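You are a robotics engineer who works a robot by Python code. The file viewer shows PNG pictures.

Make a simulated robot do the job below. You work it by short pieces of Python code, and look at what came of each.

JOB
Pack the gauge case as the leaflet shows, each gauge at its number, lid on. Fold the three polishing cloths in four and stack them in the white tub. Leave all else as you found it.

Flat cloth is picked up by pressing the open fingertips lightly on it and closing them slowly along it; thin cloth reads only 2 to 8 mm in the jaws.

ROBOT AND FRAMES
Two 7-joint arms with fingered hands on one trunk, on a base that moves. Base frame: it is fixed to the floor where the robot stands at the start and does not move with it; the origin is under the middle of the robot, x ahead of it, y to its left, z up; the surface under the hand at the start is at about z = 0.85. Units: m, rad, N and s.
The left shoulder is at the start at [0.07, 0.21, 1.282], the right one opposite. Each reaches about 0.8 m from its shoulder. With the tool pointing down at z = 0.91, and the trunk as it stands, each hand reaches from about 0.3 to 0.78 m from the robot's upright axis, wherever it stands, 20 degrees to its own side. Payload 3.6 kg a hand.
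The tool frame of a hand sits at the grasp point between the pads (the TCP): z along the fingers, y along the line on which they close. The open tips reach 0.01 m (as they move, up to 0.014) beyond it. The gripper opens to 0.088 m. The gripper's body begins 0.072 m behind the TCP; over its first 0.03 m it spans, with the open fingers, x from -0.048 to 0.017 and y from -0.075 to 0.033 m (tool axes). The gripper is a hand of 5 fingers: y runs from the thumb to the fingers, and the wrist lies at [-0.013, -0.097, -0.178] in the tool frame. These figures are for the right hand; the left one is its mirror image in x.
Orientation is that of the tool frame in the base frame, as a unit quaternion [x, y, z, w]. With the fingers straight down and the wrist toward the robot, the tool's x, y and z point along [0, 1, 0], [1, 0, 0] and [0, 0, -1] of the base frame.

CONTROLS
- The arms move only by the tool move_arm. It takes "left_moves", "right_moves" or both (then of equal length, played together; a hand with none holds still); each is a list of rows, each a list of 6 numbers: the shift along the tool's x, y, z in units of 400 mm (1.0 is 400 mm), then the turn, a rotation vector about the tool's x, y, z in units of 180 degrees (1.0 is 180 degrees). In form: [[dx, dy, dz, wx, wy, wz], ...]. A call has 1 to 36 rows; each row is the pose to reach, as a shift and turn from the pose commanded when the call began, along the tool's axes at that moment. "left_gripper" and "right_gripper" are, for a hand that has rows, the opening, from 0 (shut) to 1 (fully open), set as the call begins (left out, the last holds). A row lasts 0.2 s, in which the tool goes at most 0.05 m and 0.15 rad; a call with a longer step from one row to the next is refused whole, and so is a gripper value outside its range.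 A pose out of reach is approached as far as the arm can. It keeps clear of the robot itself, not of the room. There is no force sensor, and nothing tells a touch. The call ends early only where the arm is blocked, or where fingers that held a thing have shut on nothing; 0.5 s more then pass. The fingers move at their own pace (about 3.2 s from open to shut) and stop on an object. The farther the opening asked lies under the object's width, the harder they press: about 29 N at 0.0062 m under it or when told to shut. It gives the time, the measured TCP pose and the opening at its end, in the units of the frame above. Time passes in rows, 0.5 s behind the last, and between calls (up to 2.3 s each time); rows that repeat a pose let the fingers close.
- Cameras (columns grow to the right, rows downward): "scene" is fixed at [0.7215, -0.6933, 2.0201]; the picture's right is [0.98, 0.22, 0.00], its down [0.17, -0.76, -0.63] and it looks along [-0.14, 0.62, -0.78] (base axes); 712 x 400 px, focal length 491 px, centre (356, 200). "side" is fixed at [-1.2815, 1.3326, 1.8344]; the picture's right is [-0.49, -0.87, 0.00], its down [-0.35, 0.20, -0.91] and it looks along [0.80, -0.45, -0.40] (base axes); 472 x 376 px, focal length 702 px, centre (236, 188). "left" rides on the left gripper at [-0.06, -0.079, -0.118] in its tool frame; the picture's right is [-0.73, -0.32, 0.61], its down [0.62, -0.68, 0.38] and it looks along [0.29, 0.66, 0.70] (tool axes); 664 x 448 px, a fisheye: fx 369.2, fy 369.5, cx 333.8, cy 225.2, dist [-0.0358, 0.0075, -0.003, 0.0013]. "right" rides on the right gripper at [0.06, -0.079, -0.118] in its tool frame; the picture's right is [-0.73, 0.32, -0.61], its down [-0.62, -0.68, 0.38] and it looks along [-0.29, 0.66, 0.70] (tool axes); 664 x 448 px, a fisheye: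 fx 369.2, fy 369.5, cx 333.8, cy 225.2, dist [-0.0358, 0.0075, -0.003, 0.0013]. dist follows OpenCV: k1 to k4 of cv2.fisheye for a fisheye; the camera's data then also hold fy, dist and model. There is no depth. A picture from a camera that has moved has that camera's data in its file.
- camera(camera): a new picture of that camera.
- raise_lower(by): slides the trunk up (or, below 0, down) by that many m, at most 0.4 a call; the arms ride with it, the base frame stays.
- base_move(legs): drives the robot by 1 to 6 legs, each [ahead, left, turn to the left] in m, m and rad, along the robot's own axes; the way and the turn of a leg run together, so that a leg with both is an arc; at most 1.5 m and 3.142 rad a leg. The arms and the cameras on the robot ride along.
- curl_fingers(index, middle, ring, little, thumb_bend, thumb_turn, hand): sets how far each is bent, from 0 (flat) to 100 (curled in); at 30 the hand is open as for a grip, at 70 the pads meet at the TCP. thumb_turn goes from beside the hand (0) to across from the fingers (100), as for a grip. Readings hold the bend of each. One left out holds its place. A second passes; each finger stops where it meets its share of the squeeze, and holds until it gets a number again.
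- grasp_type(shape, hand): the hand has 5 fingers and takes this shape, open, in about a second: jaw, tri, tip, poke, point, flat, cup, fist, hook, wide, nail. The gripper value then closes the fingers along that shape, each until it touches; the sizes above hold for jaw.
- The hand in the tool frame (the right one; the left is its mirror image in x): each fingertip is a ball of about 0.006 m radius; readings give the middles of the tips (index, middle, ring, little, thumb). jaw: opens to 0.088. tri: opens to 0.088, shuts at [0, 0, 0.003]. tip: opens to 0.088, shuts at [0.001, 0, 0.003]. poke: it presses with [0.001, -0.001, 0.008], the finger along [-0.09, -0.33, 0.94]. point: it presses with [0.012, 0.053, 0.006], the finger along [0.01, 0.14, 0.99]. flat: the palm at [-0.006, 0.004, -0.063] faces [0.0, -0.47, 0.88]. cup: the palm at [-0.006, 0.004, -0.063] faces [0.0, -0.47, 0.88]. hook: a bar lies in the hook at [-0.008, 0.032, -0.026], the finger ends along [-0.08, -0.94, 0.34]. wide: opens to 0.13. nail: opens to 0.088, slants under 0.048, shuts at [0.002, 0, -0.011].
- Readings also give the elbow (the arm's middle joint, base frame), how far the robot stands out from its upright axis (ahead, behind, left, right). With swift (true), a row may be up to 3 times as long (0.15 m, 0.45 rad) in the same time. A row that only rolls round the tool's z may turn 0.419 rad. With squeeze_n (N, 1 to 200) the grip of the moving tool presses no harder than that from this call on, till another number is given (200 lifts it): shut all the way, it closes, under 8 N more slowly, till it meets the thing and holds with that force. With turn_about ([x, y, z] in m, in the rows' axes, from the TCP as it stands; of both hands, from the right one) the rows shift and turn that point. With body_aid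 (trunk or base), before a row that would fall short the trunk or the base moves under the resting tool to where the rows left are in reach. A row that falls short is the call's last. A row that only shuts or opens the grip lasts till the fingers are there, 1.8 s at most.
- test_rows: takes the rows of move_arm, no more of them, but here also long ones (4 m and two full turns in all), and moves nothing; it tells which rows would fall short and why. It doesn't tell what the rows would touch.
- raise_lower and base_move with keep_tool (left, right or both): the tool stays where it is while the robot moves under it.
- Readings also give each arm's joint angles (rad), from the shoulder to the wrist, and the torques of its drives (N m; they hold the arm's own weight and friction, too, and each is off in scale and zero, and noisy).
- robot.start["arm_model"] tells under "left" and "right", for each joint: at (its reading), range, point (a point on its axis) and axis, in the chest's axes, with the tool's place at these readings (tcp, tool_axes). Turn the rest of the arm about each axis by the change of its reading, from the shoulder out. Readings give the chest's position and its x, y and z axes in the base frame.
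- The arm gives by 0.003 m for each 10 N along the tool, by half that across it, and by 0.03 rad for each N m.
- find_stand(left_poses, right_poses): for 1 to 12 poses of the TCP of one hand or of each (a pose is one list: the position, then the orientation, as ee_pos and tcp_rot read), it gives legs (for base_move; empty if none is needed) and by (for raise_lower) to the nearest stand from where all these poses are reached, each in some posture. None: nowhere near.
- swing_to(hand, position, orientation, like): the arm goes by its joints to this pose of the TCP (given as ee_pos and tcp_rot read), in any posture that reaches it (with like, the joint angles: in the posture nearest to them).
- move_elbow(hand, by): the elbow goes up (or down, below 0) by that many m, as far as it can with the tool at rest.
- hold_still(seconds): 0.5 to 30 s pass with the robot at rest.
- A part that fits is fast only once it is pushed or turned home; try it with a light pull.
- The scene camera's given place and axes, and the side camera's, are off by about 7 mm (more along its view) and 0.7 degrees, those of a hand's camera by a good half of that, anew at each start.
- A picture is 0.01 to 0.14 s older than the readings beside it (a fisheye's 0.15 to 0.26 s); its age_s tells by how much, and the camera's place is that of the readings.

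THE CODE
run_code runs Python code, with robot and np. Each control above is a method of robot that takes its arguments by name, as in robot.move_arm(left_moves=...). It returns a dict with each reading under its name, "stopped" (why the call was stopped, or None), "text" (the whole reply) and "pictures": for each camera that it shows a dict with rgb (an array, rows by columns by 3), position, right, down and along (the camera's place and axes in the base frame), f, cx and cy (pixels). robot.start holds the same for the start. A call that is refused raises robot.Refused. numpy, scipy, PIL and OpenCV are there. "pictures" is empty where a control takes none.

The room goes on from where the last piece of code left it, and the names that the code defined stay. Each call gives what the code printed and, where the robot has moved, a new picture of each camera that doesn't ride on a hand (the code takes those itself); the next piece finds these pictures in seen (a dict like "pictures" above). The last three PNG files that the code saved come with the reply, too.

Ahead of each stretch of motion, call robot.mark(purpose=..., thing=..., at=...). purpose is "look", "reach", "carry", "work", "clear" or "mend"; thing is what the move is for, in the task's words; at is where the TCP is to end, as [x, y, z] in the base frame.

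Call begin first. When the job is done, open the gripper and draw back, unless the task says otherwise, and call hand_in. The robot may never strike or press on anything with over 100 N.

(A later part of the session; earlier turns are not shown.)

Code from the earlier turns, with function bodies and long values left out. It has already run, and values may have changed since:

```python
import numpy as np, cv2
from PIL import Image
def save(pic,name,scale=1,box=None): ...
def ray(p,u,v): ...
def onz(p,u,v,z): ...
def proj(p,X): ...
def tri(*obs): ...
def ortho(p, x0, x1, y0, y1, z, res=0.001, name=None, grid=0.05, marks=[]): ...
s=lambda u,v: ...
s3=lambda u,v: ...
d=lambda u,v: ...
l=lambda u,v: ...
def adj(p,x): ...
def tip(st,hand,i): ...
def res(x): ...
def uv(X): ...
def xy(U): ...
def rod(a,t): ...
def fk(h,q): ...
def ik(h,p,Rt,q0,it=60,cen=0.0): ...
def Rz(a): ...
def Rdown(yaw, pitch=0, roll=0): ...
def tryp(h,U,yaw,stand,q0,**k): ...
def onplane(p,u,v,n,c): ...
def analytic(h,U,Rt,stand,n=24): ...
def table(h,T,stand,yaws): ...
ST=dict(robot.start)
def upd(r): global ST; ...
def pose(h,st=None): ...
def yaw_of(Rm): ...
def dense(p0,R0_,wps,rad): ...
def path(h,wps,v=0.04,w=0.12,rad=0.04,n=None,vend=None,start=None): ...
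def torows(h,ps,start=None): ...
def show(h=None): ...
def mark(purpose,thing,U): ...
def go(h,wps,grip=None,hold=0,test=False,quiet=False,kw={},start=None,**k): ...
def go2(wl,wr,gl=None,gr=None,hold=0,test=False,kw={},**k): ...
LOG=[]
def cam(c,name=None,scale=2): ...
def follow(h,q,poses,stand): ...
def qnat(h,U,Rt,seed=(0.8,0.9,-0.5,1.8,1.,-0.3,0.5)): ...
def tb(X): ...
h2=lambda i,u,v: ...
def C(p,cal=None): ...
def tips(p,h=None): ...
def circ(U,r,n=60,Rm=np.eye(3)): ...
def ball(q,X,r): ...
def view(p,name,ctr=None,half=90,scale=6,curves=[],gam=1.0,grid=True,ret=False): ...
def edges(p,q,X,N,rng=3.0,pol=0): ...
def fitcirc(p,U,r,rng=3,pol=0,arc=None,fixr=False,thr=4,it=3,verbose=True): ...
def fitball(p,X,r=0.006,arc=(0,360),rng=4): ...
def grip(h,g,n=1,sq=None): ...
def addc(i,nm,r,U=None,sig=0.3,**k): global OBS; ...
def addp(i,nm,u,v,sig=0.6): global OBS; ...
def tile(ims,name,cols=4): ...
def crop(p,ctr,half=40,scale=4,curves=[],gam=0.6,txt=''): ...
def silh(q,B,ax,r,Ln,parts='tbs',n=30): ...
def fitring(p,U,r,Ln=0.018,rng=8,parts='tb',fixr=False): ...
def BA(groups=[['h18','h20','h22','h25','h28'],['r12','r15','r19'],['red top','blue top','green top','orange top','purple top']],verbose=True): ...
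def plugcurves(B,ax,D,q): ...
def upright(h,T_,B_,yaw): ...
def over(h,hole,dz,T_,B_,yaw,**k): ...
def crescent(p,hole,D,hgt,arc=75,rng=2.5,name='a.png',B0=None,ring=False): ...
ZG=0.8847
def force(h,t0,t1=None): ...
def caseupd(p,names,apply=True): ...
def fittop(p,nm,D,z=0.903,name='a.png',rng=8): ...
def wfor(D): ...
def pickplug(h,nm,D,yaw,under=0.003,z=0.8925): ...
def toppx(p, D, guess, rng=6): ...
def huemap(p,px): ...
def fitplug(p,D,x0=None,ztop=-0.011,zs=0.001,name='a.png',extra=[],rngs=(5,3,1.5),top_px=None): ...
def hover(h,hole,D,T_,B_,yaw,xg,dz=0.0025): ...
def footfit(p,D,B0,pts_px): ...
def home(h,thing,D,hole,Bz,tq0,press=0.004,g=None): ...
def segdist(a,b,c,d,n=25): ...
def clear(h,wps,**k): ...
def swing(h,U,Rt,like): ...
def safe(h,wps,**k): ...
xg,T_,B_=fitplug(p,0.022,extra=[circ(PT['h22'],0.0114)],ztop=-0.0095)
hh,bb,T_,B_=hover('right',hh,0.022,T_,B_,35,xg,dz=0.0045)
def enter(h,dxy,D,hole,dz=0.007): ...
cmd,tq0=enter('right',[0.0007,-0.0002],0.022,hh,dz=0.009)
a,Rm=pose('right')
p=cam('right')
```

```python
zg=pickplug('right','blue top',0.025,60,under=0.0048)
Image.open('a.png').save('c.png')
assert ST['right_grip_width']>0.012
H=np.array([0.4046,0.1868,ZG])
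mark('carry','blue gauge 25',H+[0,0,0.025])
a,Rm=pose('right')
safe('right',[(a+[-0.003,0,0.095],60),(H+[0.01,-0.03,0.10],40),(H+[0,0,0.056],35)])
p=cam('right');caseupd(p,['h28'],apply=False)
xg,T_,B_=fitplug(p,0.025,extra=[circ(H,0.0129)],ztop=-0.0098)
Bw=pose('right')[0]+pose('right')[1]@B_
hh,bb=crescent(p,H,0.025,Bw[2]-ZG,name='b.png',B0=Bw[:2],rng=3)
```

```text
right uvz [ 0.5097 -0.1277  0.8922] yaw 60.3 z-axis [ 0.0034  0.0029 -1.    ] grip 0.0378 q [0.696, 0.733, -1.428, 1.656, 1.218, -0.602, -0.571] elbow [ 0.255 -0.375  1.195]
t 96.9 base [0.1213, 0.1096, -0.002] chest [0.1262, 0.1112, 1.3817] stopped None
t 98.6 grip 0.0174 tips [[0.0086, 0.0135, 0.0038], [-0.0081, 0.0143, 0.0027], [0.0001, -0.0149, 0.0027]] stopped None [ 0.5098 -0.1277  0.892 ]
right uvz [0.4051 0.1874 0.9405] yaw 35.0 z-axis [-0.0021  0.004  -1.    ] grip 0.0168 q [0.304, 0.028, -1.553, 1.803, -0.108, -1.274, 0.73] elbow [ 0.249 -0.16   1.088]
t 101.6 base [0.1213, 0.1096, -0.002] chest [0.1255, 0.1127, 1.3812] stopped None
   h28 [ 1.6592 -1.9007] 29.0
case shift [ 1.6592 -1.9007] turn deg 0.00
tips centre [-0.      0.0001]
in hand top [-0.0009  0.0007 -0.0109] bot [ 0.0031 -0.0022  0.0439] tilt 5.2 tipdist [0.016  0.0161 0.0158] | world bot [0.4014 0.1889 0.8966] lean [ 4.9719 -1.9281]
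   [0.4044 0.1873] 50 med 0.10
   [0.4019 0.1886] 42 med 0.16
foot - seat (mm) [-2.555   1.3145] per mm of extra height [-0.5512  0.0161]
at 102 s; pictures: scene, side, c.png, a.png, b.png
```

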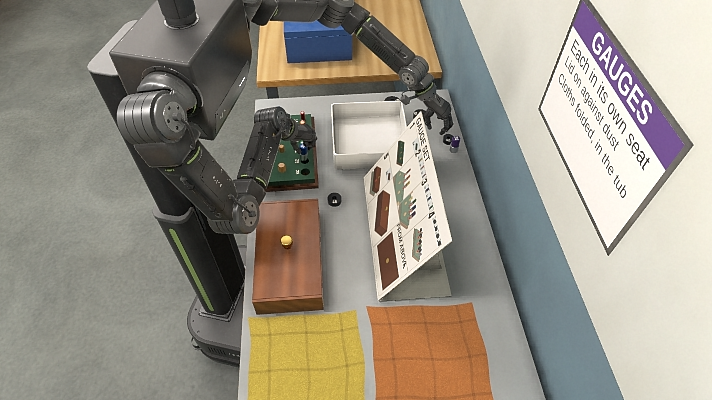

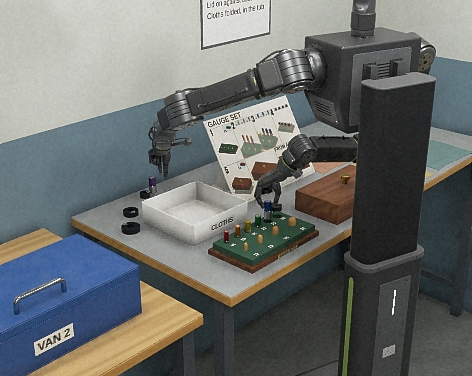

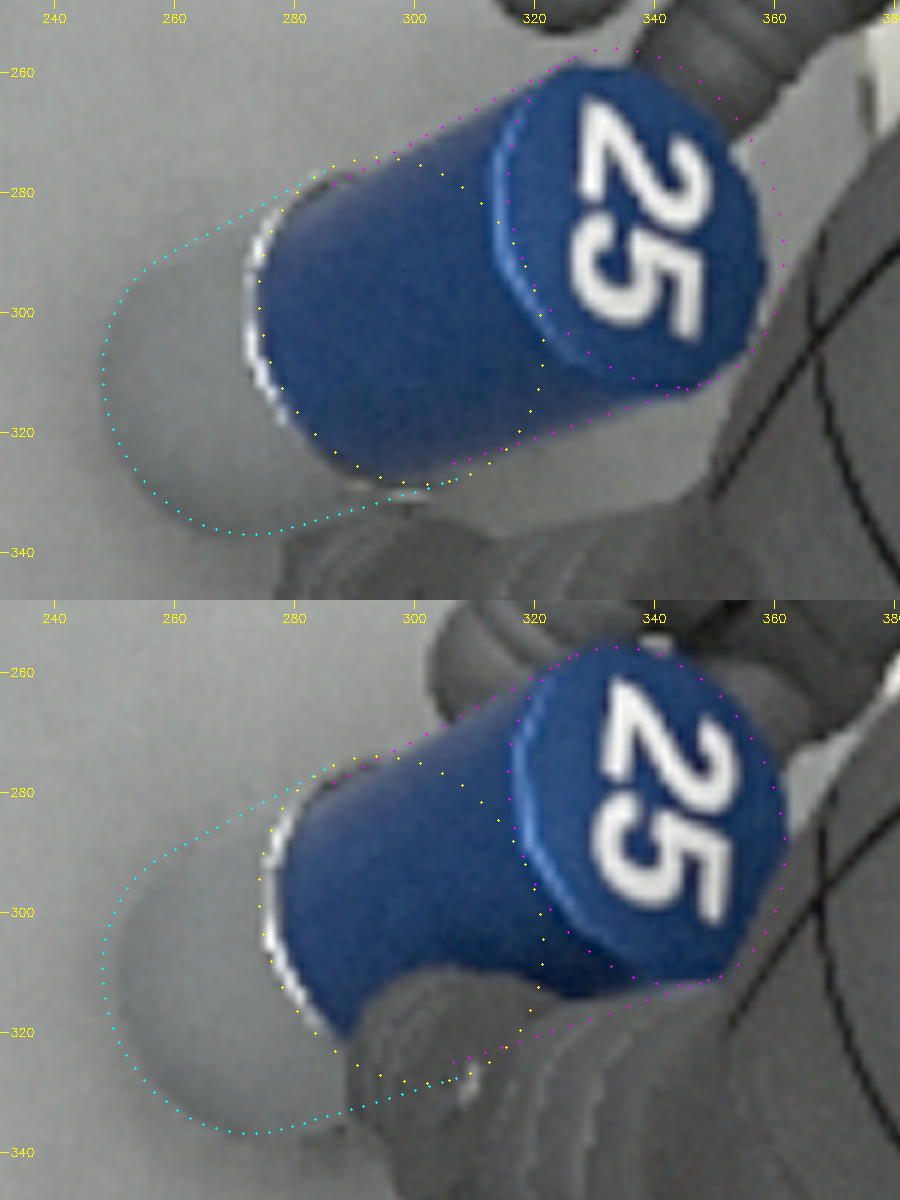

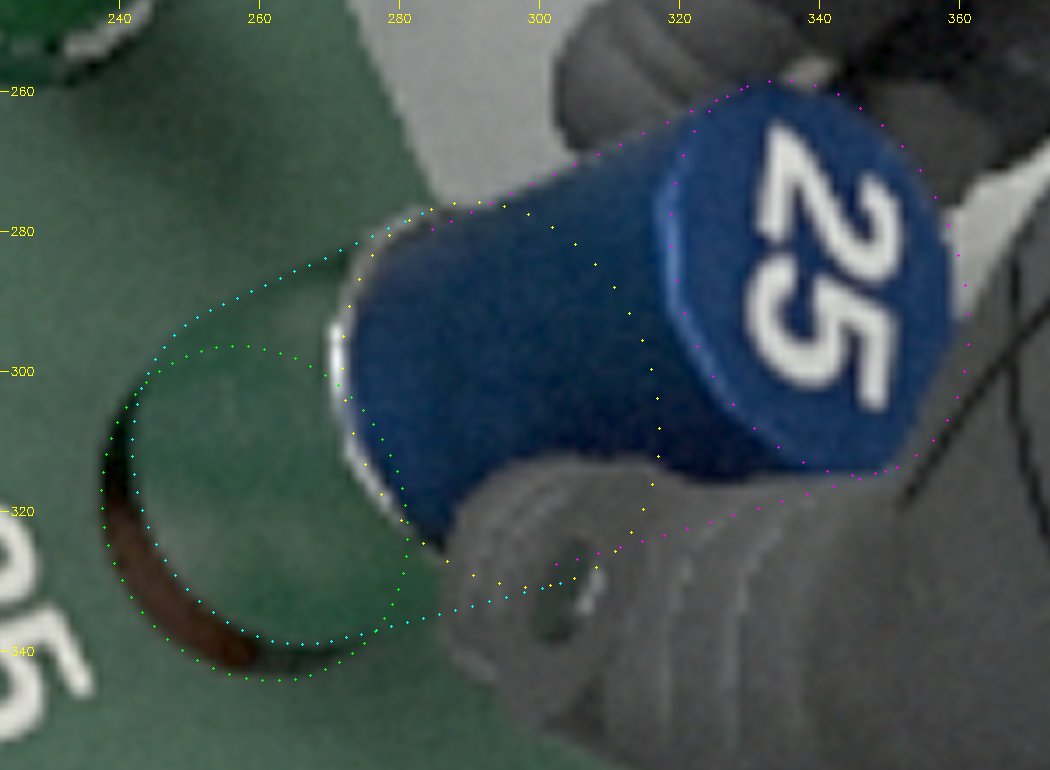

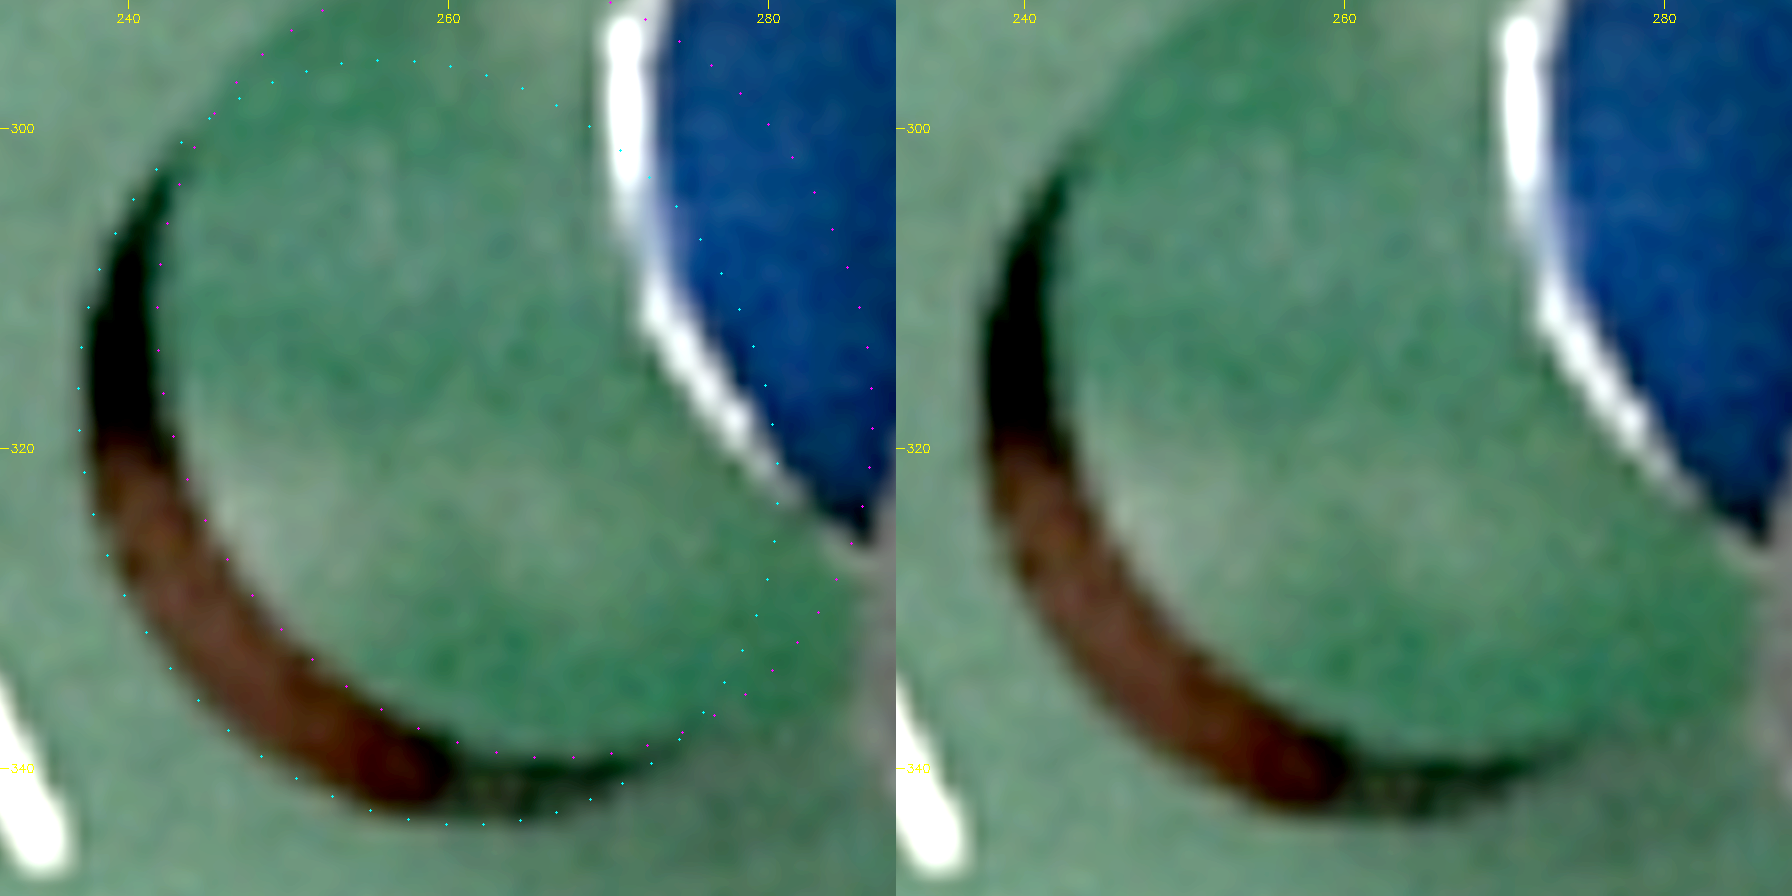

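```python
B_=B_+pose('right')[1].T@np.r_[(bb-Bw)[:2]*0.7,0]
go('right',[over('right',hh,0.0045,T_,B_,35),over('right',hh,-0.023,T_,B_,35)],test=True)
hh,bb,T_,B_=hover('right',hh,0.025,T_,B_,35,xg,dz=0.0045)
```

```text
3 every row is in reach
right fingertips at the last pose, as now bent (base frame): [[0.334, 0.313, 0.902], [0.346, 0.304, 0.903], [0.341, 0.28, 0.958], [0.347, 0.273, 0.964], [0.322, 0.284, 0.903]]
right uvz [0.4042 0.1873 0.9336] yaw 35.1 z-axis [ 0.0796 -0.0331 -0.9963] grip 0.0177 q [0.298, 0.024, -1.609, 1.778, -0.223, -1.269, 0.766] elbow [ 0.247 -0.158  1.088]
t 103.5 base [0.1213, 0.1096, -0.002] chest [0.1254, 0.1128, 1.3819] stopped None
in hand top [-0.005   0.0057 -0.0109] bot [ 0.0045 -0.003   0.0426] tilt 13.6 tipdist [0.0143 0.0114 0.0192] | world bot [0.4026 0.1879 0.8907] lean [ 8.6241 -1.0912]
   [0.4035 0.1873] 46 med 0.19
   [0.4017 0.1877] 17 med 0.10
foot - seat (mm) [-1.7606  0.3339] per mm of extra height [-0.6695  0.0399]
at 104 s; pictures: scene, side, a.png, b.png
```

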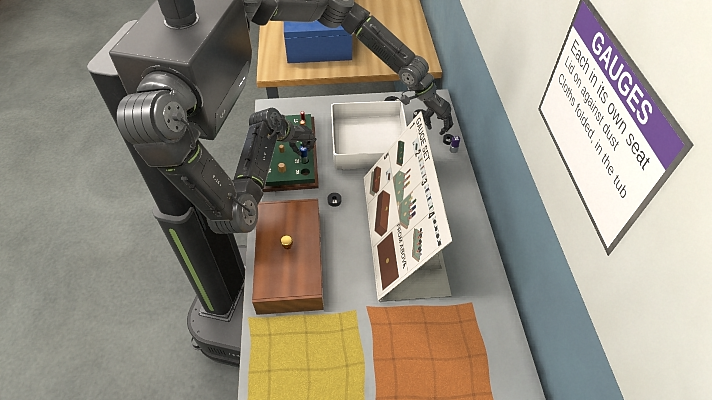

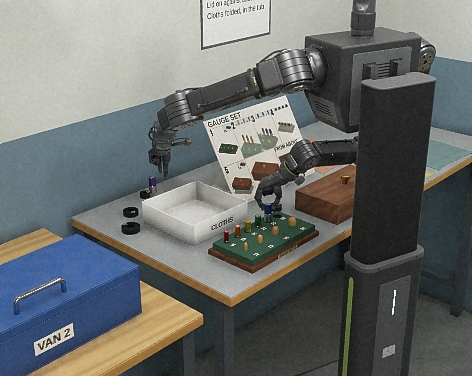

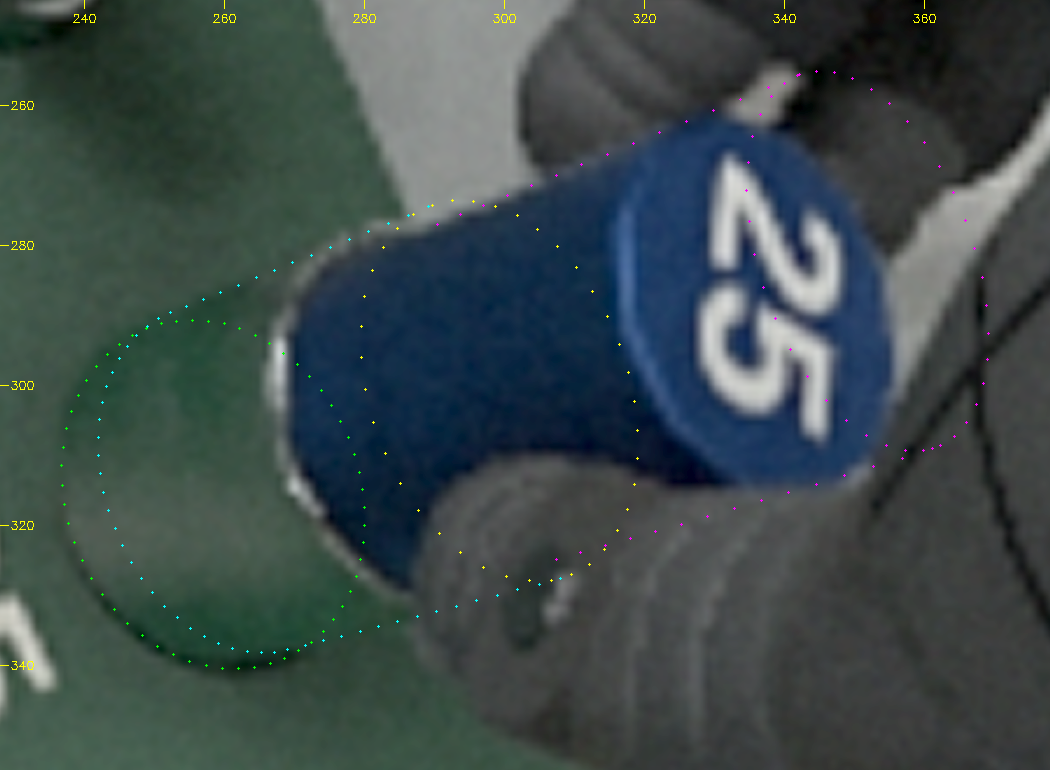

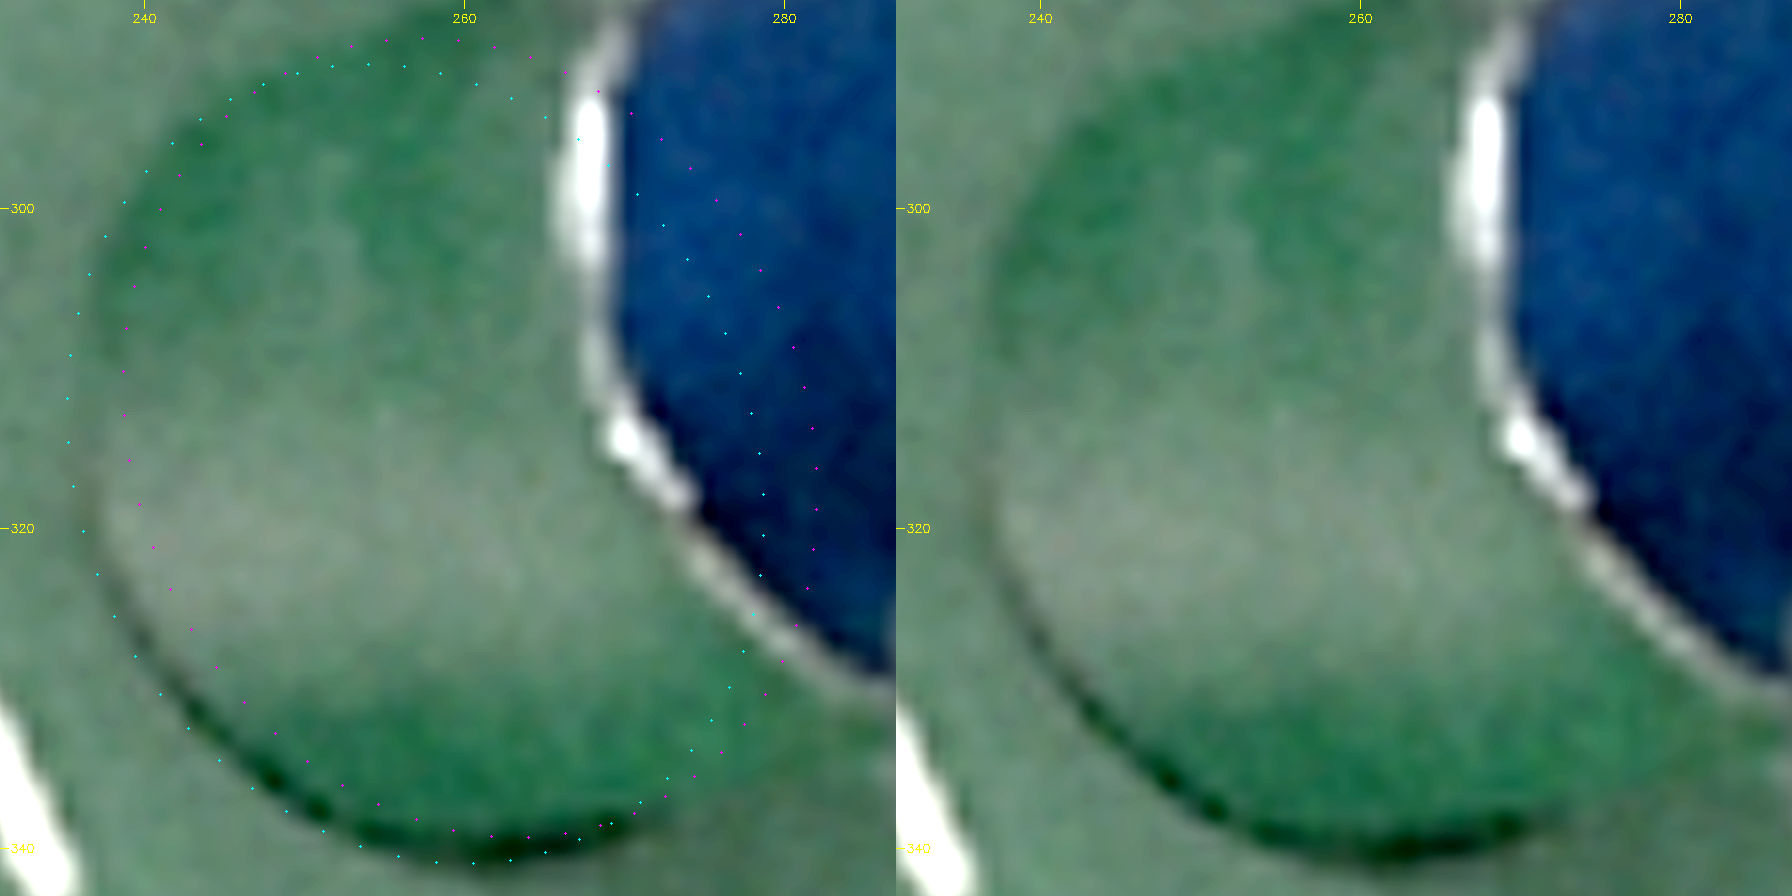

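```python
p=cam('right');print(ST['right_fingertips'])
xg,T_,B_=fitplug(p,0.025,x0=[0,0,0.005,-0.004,-0.009],extra=[circ(hh,0.0129)],ztop=-0.0095,zs=0.003,rngs=(4,3,2,1.2))
caseupd(p,['h28'],apply=False)
```

```text
[[0.0083, 0.0128, 0.003], [-0.0072, 0.014, 0.0034], [-0.0212, -0.0043, -0.0531], [-0.031, -0.0045, -0.0593], [-0.0002, -0.0158, 0.0024]]
in hand top [-0.0011  0.0002 -0.0087] bot [ 0.005  -0.0032  0.0459] tilt 7.3 tipdist [0.0156 0.0163 0.0153] | world bot [0.4024 0.188  0.8874] lean [ 2.0346 -1.3189]
   h28 [ 1.5103 -2.2739] 29.2
case shift [ 1.5103 -2.2739] turn deg 0.00
at 104 s; pictures: a.png
```

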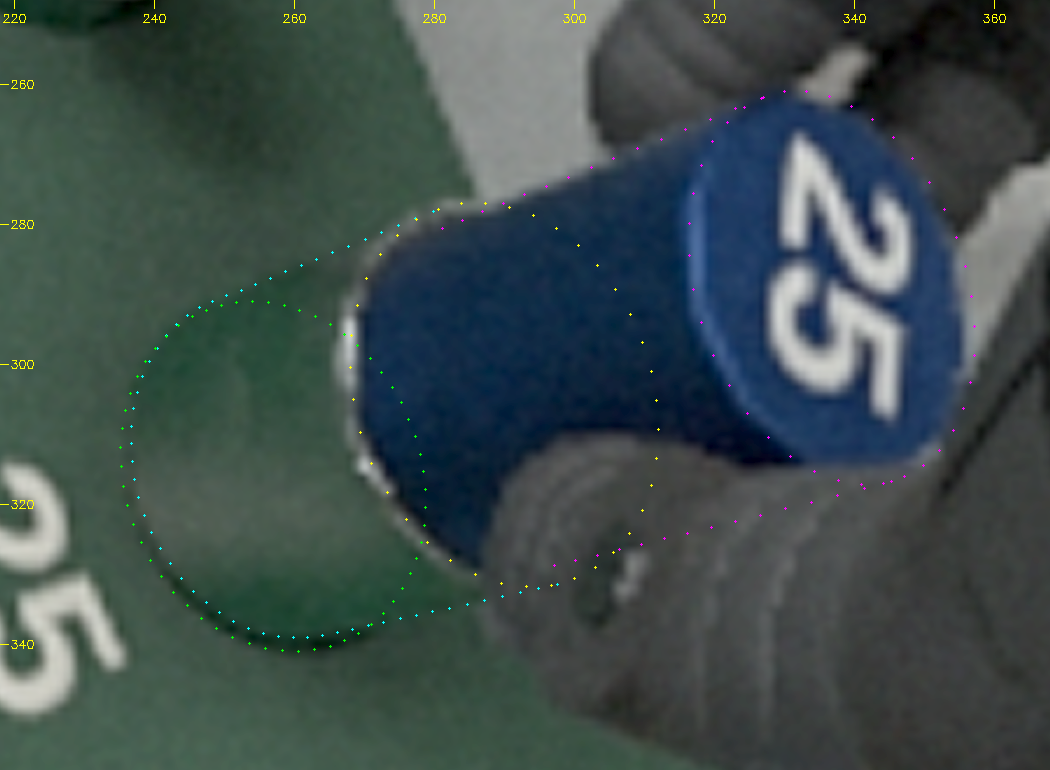

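```python
H=np.array([0.4039,0.1873,ZG]);tq0=ST['right_joint torques'];p0=p
ps=[over('right',H,dz,T_,B_,35) for dz in (0.0027,0.0015,-0.001,-0.0035,-0.006)]
r=upd(robot.move_arm(right_moves=torows('right',ps)));print('lag',(pose('right')[0]-ps[-1][0])*1000,force('right',tq0),ST['right_fingertips'])
p=cam('right');c=(300,300)
tile([crop(p0,c,(75,50),6,[circ(H,0.0129)],0.6),crop(p,c,(75,50),6,[circ(H,0.0129)],0.6)],'a.png',1)
```

```text
lag [0.6195 0.2544 3.3436] [-1.7146  0.6498 -9.3543] [[0.0068, 0.0138, 0.004], [-0.0072, 0.0146, 0.004], [-0.0207, -0.0044, -0.0545], [-0.0311, -0.0037, -0.0591], [-0.0006, -0.0136, 0.0022]]
at 105 s; pictures: scene, side, a.png
```

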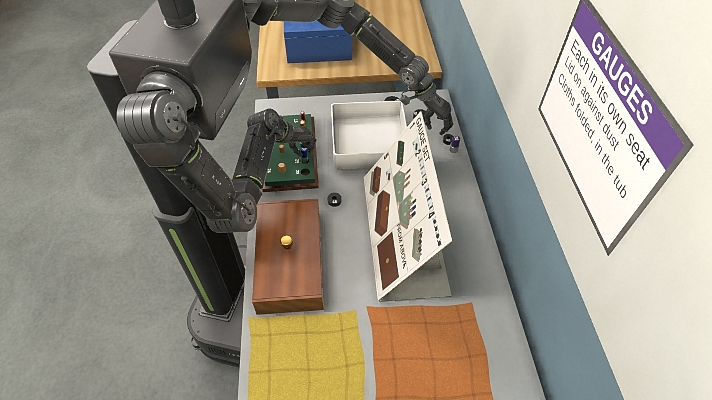

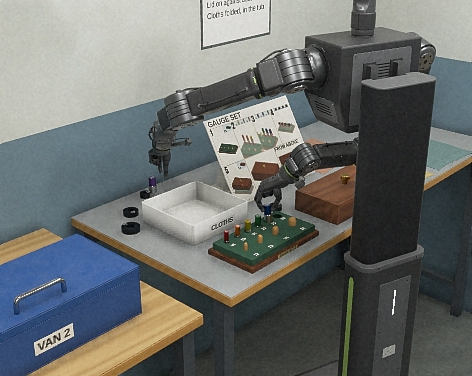

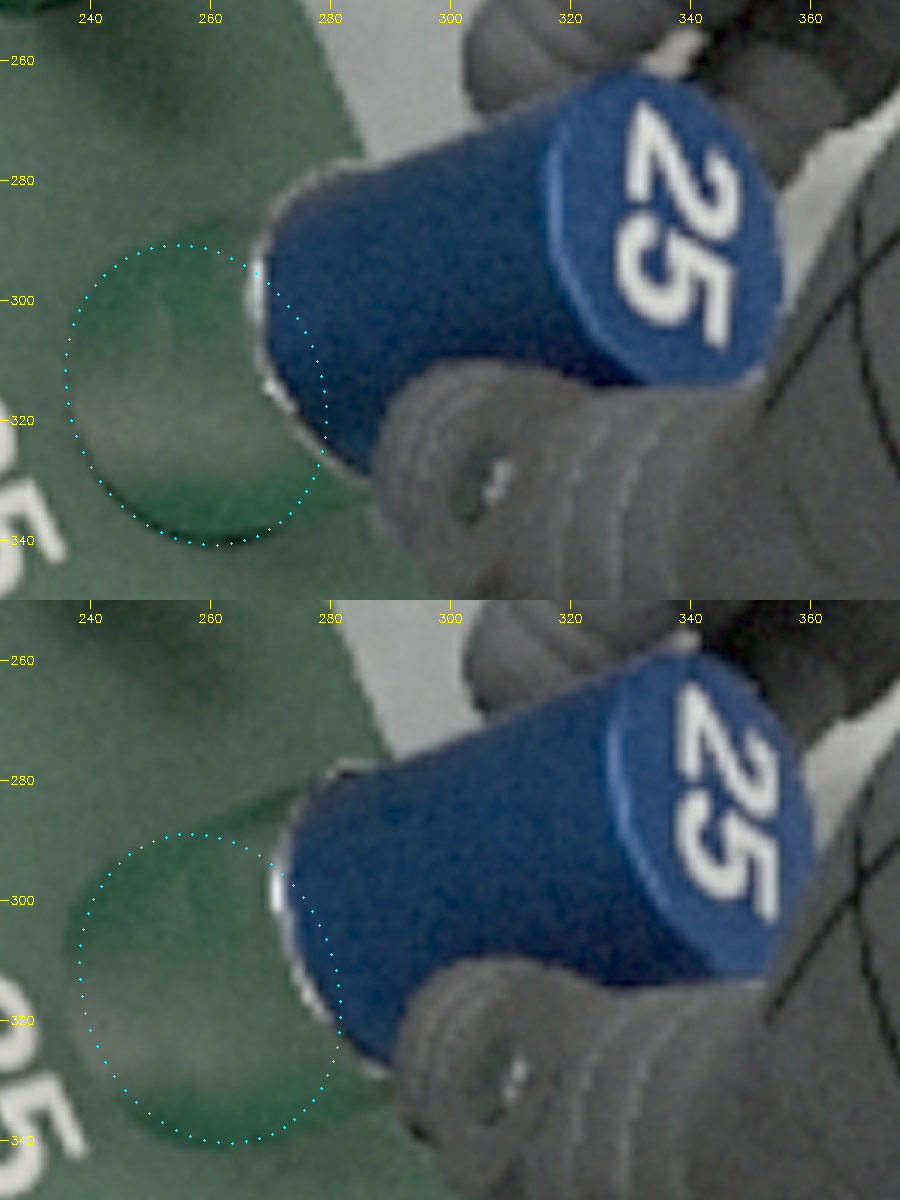

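```python
cmd=ps[-1]
p=cam('right');show('right')
xg,T_,B_=fitplug(p,0.025,x0=[-0.003,0.001,0.007,-0.004,-0.011],extra=[circ(H,0.0129)],ztop=-0.011,zs=0.003,rngs=(4,3,2,1.2))
caseupd(p,['h28'],apply=False)
```

```text
right uvz [0.4047 0.1879 0.9283] yaw 35.2 z-axis [ 0.1126 -0.0522 -0.9923] grip 0.0165 q [0.29, 0.017, -1.627, 1.751, -0.276, -1.262, 0.777] elbow [ 0.245 -0.154  1.087]
t 105.1 base [0.1214, 0.1096, -0.002] chest [0.1254, 0.1123, 1.382] stopped None
in hand top [-0.0032  0.0031 -0.0102] bot [ 0.0064 -0.006   0.0432] tilt 14.0 tipdist [0.015  0.015  0.0144] | world bot [0.401  0.1874 0.8844] lean [7.2361 0.2087]
   h28 [ 2.2328 -2.3071] 29.1
case shift [ 2.2328 -2.3071] turn deg 0.00
at 105 s; pictures: a.png
```

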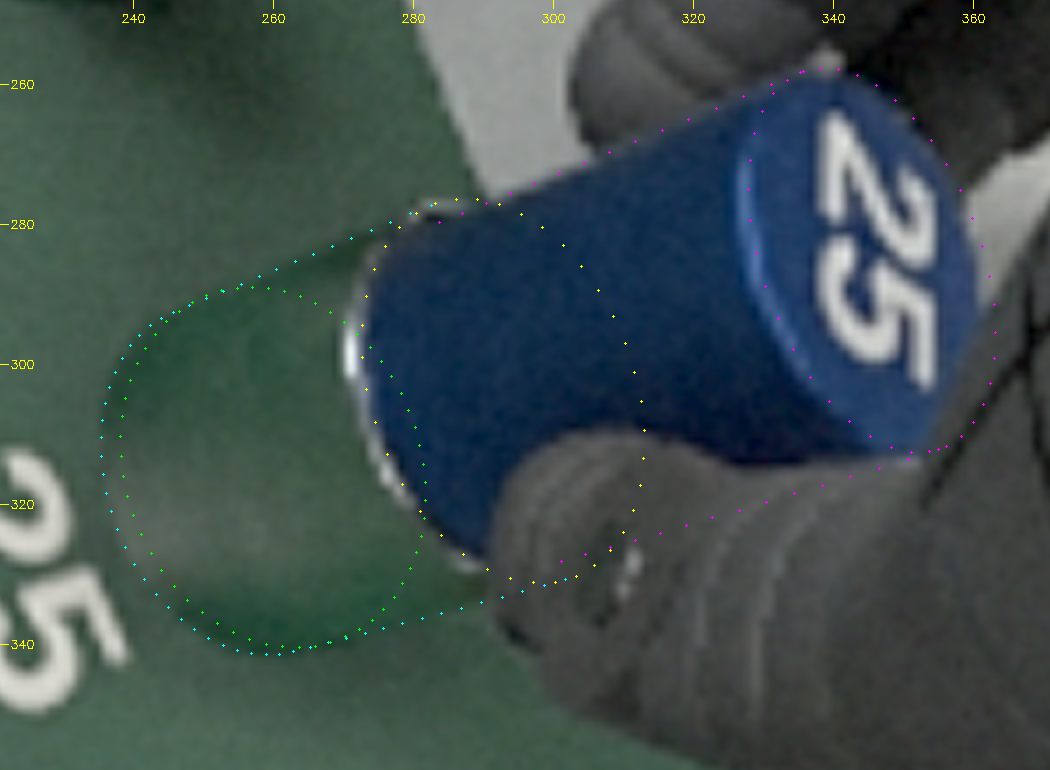

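```python
H=np.array([0.4044,0.1873,ZG])
mark('mend','blue gauge 25',H+[0,0,0.045])
a,Rm=pose('right')
wp=[(a+[0,0,0.002],Rm),over('right',H,0.004,T_,B_,35)]
go('right',wp+[over('right',H,-0.023,T_,B_,35)],test=True,start=cmd)
go('right',wp,start=cmd,v=0.006,w=0.05)
p=cam('right')
xg,T_,B_=fitplug(p,0.025,x0=xg,extra=[circ(H,0.0129)],ztop=xg[4],zs=0.003,rngs=(4,3,2,1.2))
Bw=pose('right')[0]+pose('right')[1]@B_
hh,bb=crescent(p,H,0.025,Bw[2]-ZG,name='b.png',B0=Bw[:2],rng=2)
caseupd(p,['h28'],apply=False)
```

```text
3 every row is in reach
right fingertips at the last pose, as now bent (base frame): [[0.334, 0.312, 0.903], [0.345, 0.304, 0.905], [0.33, 0.279, 0.962], [0.337, 0.273, 0.967], [0.323, 0.285, 0.901]]
right uvz [0.4024 0.1874 0.9324] yaw 35.5 z-axis [ 0.234  -0.0432 -0.9713] grip 0.0165 q [0.23, 0.045, -1.644, 1.766, -0.464, -1.218, 0.794] elbow [ 0.225 -0.158  1.082]
t 106.8 base [0.1213, 0.1096, -0.002] chest [0.1253, 0.1128, 1.3819] stopped None
in hand top [-0.0024  0.0011 -0.0097] bot [ 0.0067 -0.0054  0.0442] tilt 11.7 tipdist [0.015  0.0155 0.0154] | world bot [0.4047 0.1879 0.8875] lean [-2.5203 -1.4154]
   [0.405  0.1871] 50 med 0.14
   [0.4043 0.1877] 46 med 0.18
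foot - seat (mm) [-0.6822  0.5803] per mm of extra height [-0.8901  0.0539]
   h28 [ 2.4525 -2.226 ] 29.1
case shift [ 2.4525 -2.226 ] turn deg 0.00
at 107 s; pictures: scene, side, a.png, b.png
```

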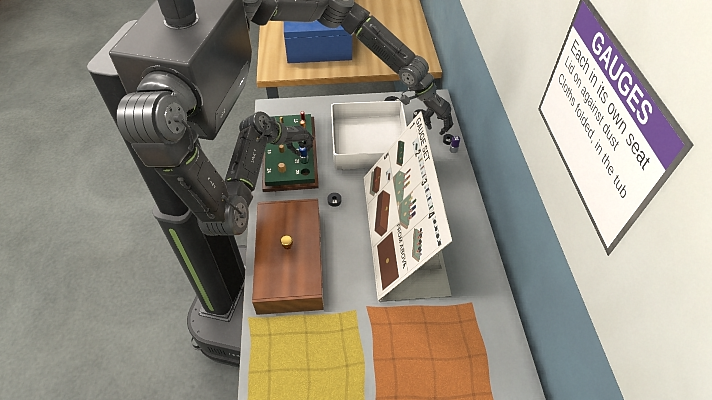

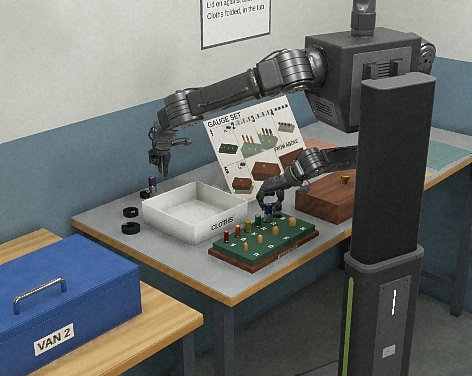

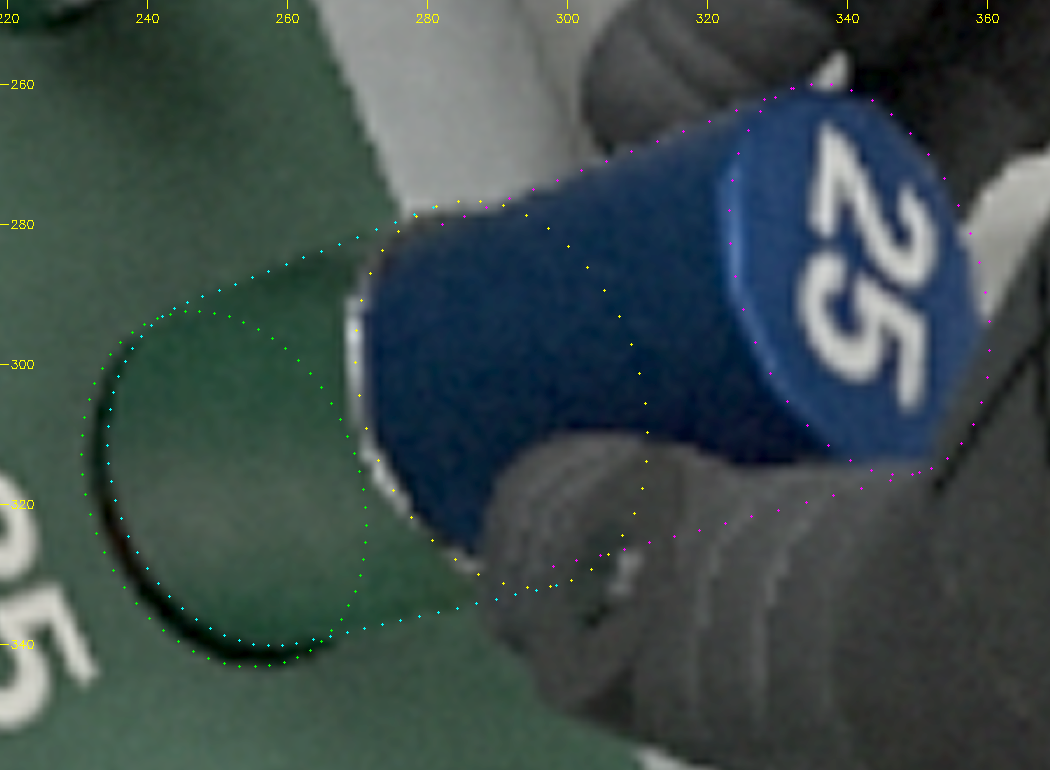

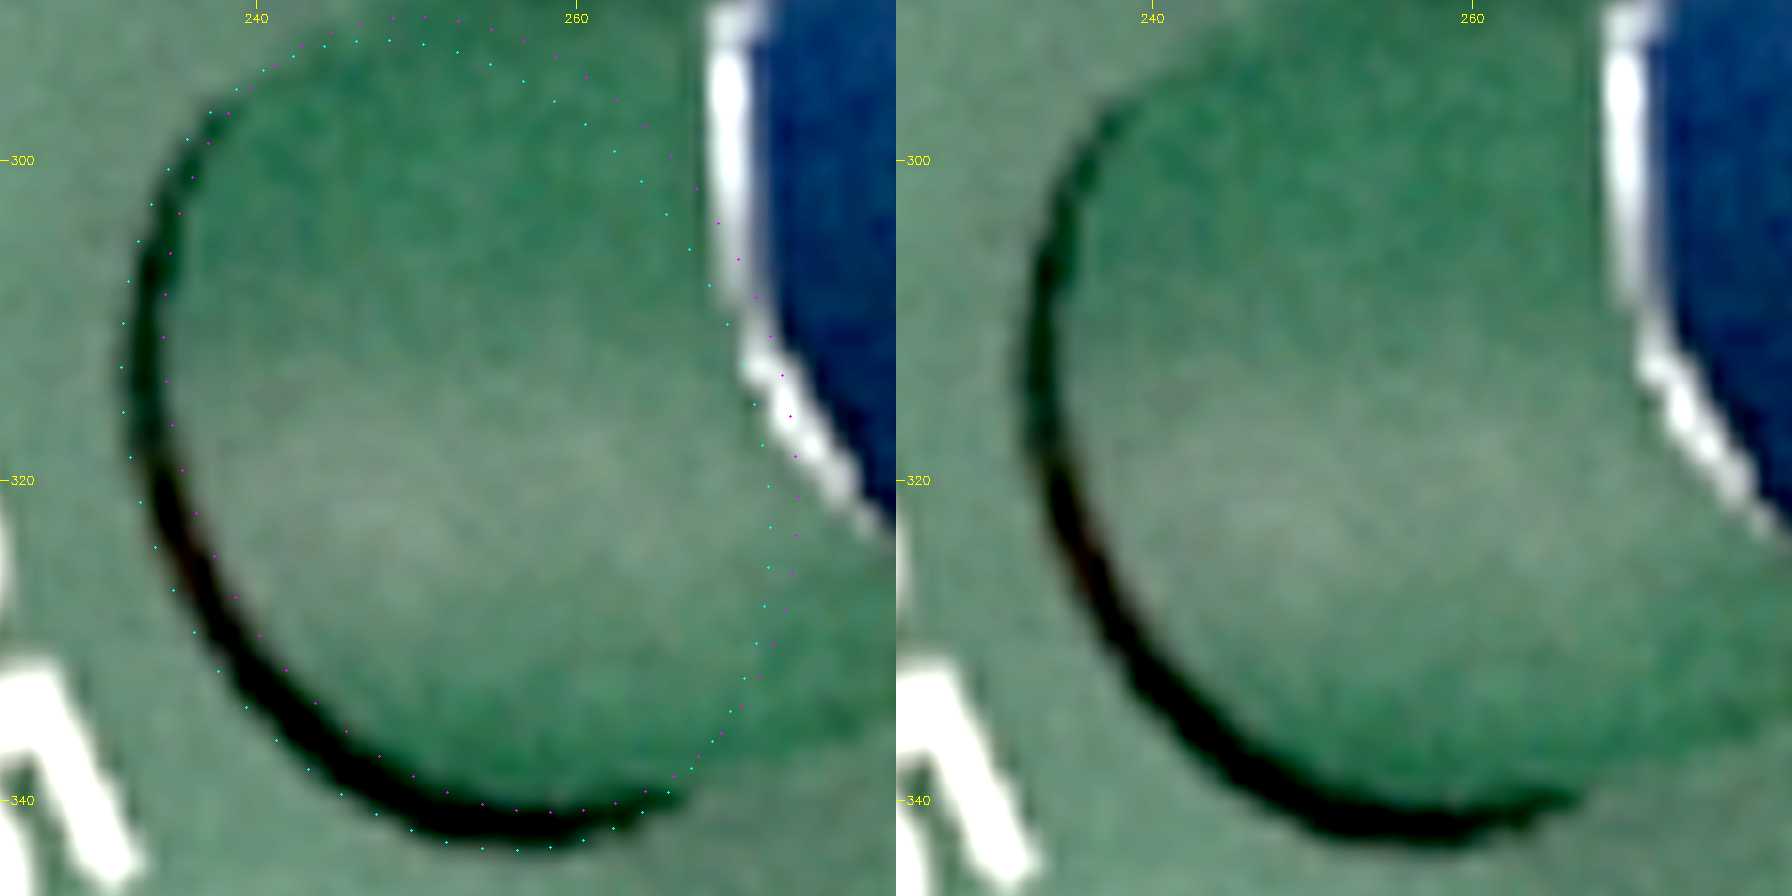

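```python
tq0=ST['right_joint torques'];p0=p
Hh=np.array([0.4052,0.1873,ZG])
ps=[over('right',Hh,dz,T_,B_,35) for dz in (0.0025,0.001,-0.001,-0.003,-0.005)]
r=upd(robot.move_arm(right_moves=torows('right',ps)));print('lag',(pose('right')[0]-ps[-1][0])*1000,force('right',tq0),ST['right_fingertips'])
p=cam('right');c=(300,300)
tile([crop(p0,c,(75,50),6,[circ(hh,0.0129)],0.6),crop(p,c,(75,50),6,[circ(hh,0.0129)],0.6)],'a.png',1)
```

```text
lag [-0.124  -0.4749  0.029 ] [0.4783 0.1698 0.211 ] [[0.0073, 0.0141, 0.0042], [-0.0074, 0.0145, 0.0032], [-0.0204, -0.0048, -0.0515], [-0.0315, -0.0061, -0.0557], [-0.0007, -0.0156, 0.0029]]
at 108 s; pictures: scene, side, a.png
```

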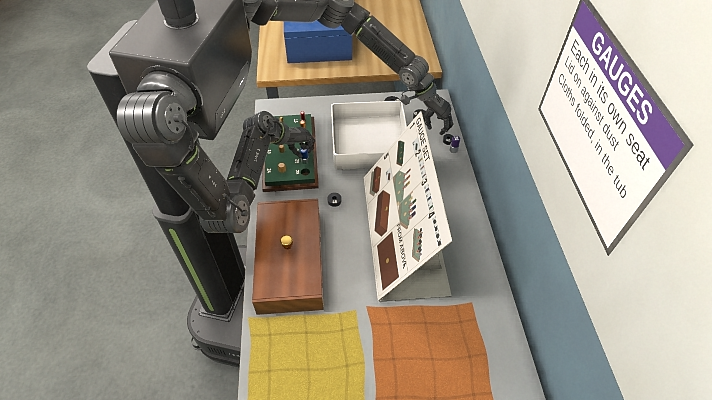

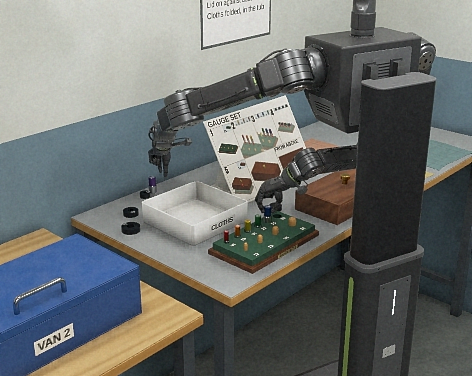

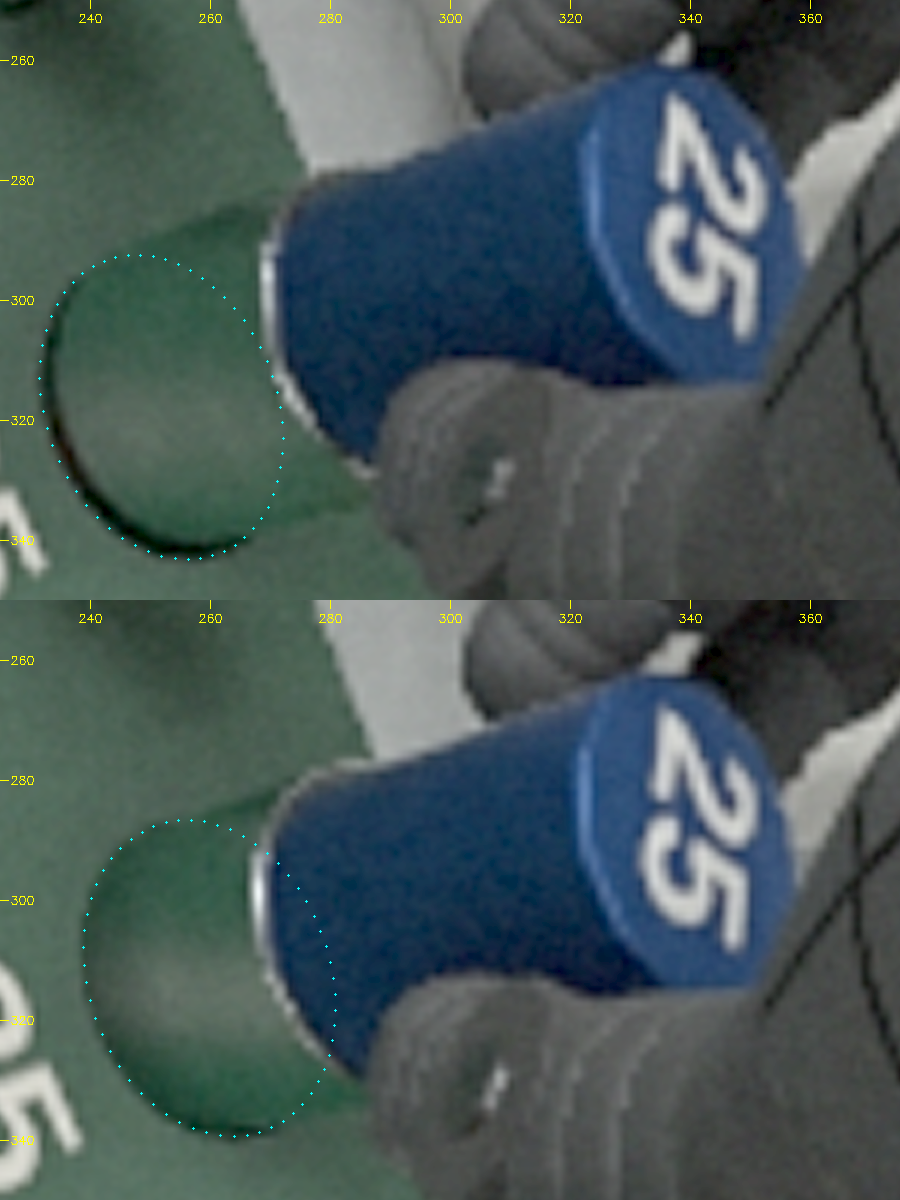

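```python
home('right','blue gauge 25',0.025,hh,0.0455,tq0,press=0.003)
a,Rm=pose('right')
mark('clear','blue gauge 25',(0.38,-0.2,1.14))
safe('right',[(a+[0,0,0.065],Rm),((0.42,0.02,1.06),45),((0.38,-0.2,1.14),50)],grip=0.55)
p=cam('right','r.png')
```

```text
lag mm [0.0798 0.603  2.5   ] F [-0.2856 -0.0092 -5.0831]
t 111.8 grip 0.0342 tips [[0.0076, 0.0224, 0.0042], [-0.0071, 0.0229, 0.0032], [0.0, -0.0245, 0.0016]] stopped None [0.4048 0.1878 0.9076]
right hand would fall short: row 6, 7, 8, 9, 10, 11, 12, 13, 14 (row 6: the arm would meet the robot's body; short by 0.03 m and 0.035 rad; the last pose is in reach with the trunk moved by -0.2 m; with body_aid the robot looks for a place from which the rows are in reach)
right fingertips at the last pose, as now bent (base frame): [[0.425, -0.055, 1.136], [0.439, -0.061, 1.137], [0.44, -0.093, 1.187], [0.449, -0.098, 1.192], [0.414, -0.101, 1.138]]
Traceback (most recent call last):
  File "code68", line 5, in <module>
    safe('right',[(a+[0,0,0.065],Rm),((0.42,0.02,1.06),45),((0.38,-0.2,1.14),50)],grip=0.55)
    ~~~~^^^^^^^^^^^^^^^^^^^^^^^^^^^^^^^^^^^^^^^^^^^^^^^^^^^^^^^^^^^^^^^^^^^^^^^^^^^^^^^^^^^^
  File "code47", line 8, in safe
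    if not t.startswith('every row'): print(t);raise RuntimeError('out of reach')
                                               ^^^^^^^^^^^^^^^^^^^^^^^^^^^^^^^^^^
RuntimeError: out of reach
at 112 s; pictures: scene, side, a.png
```

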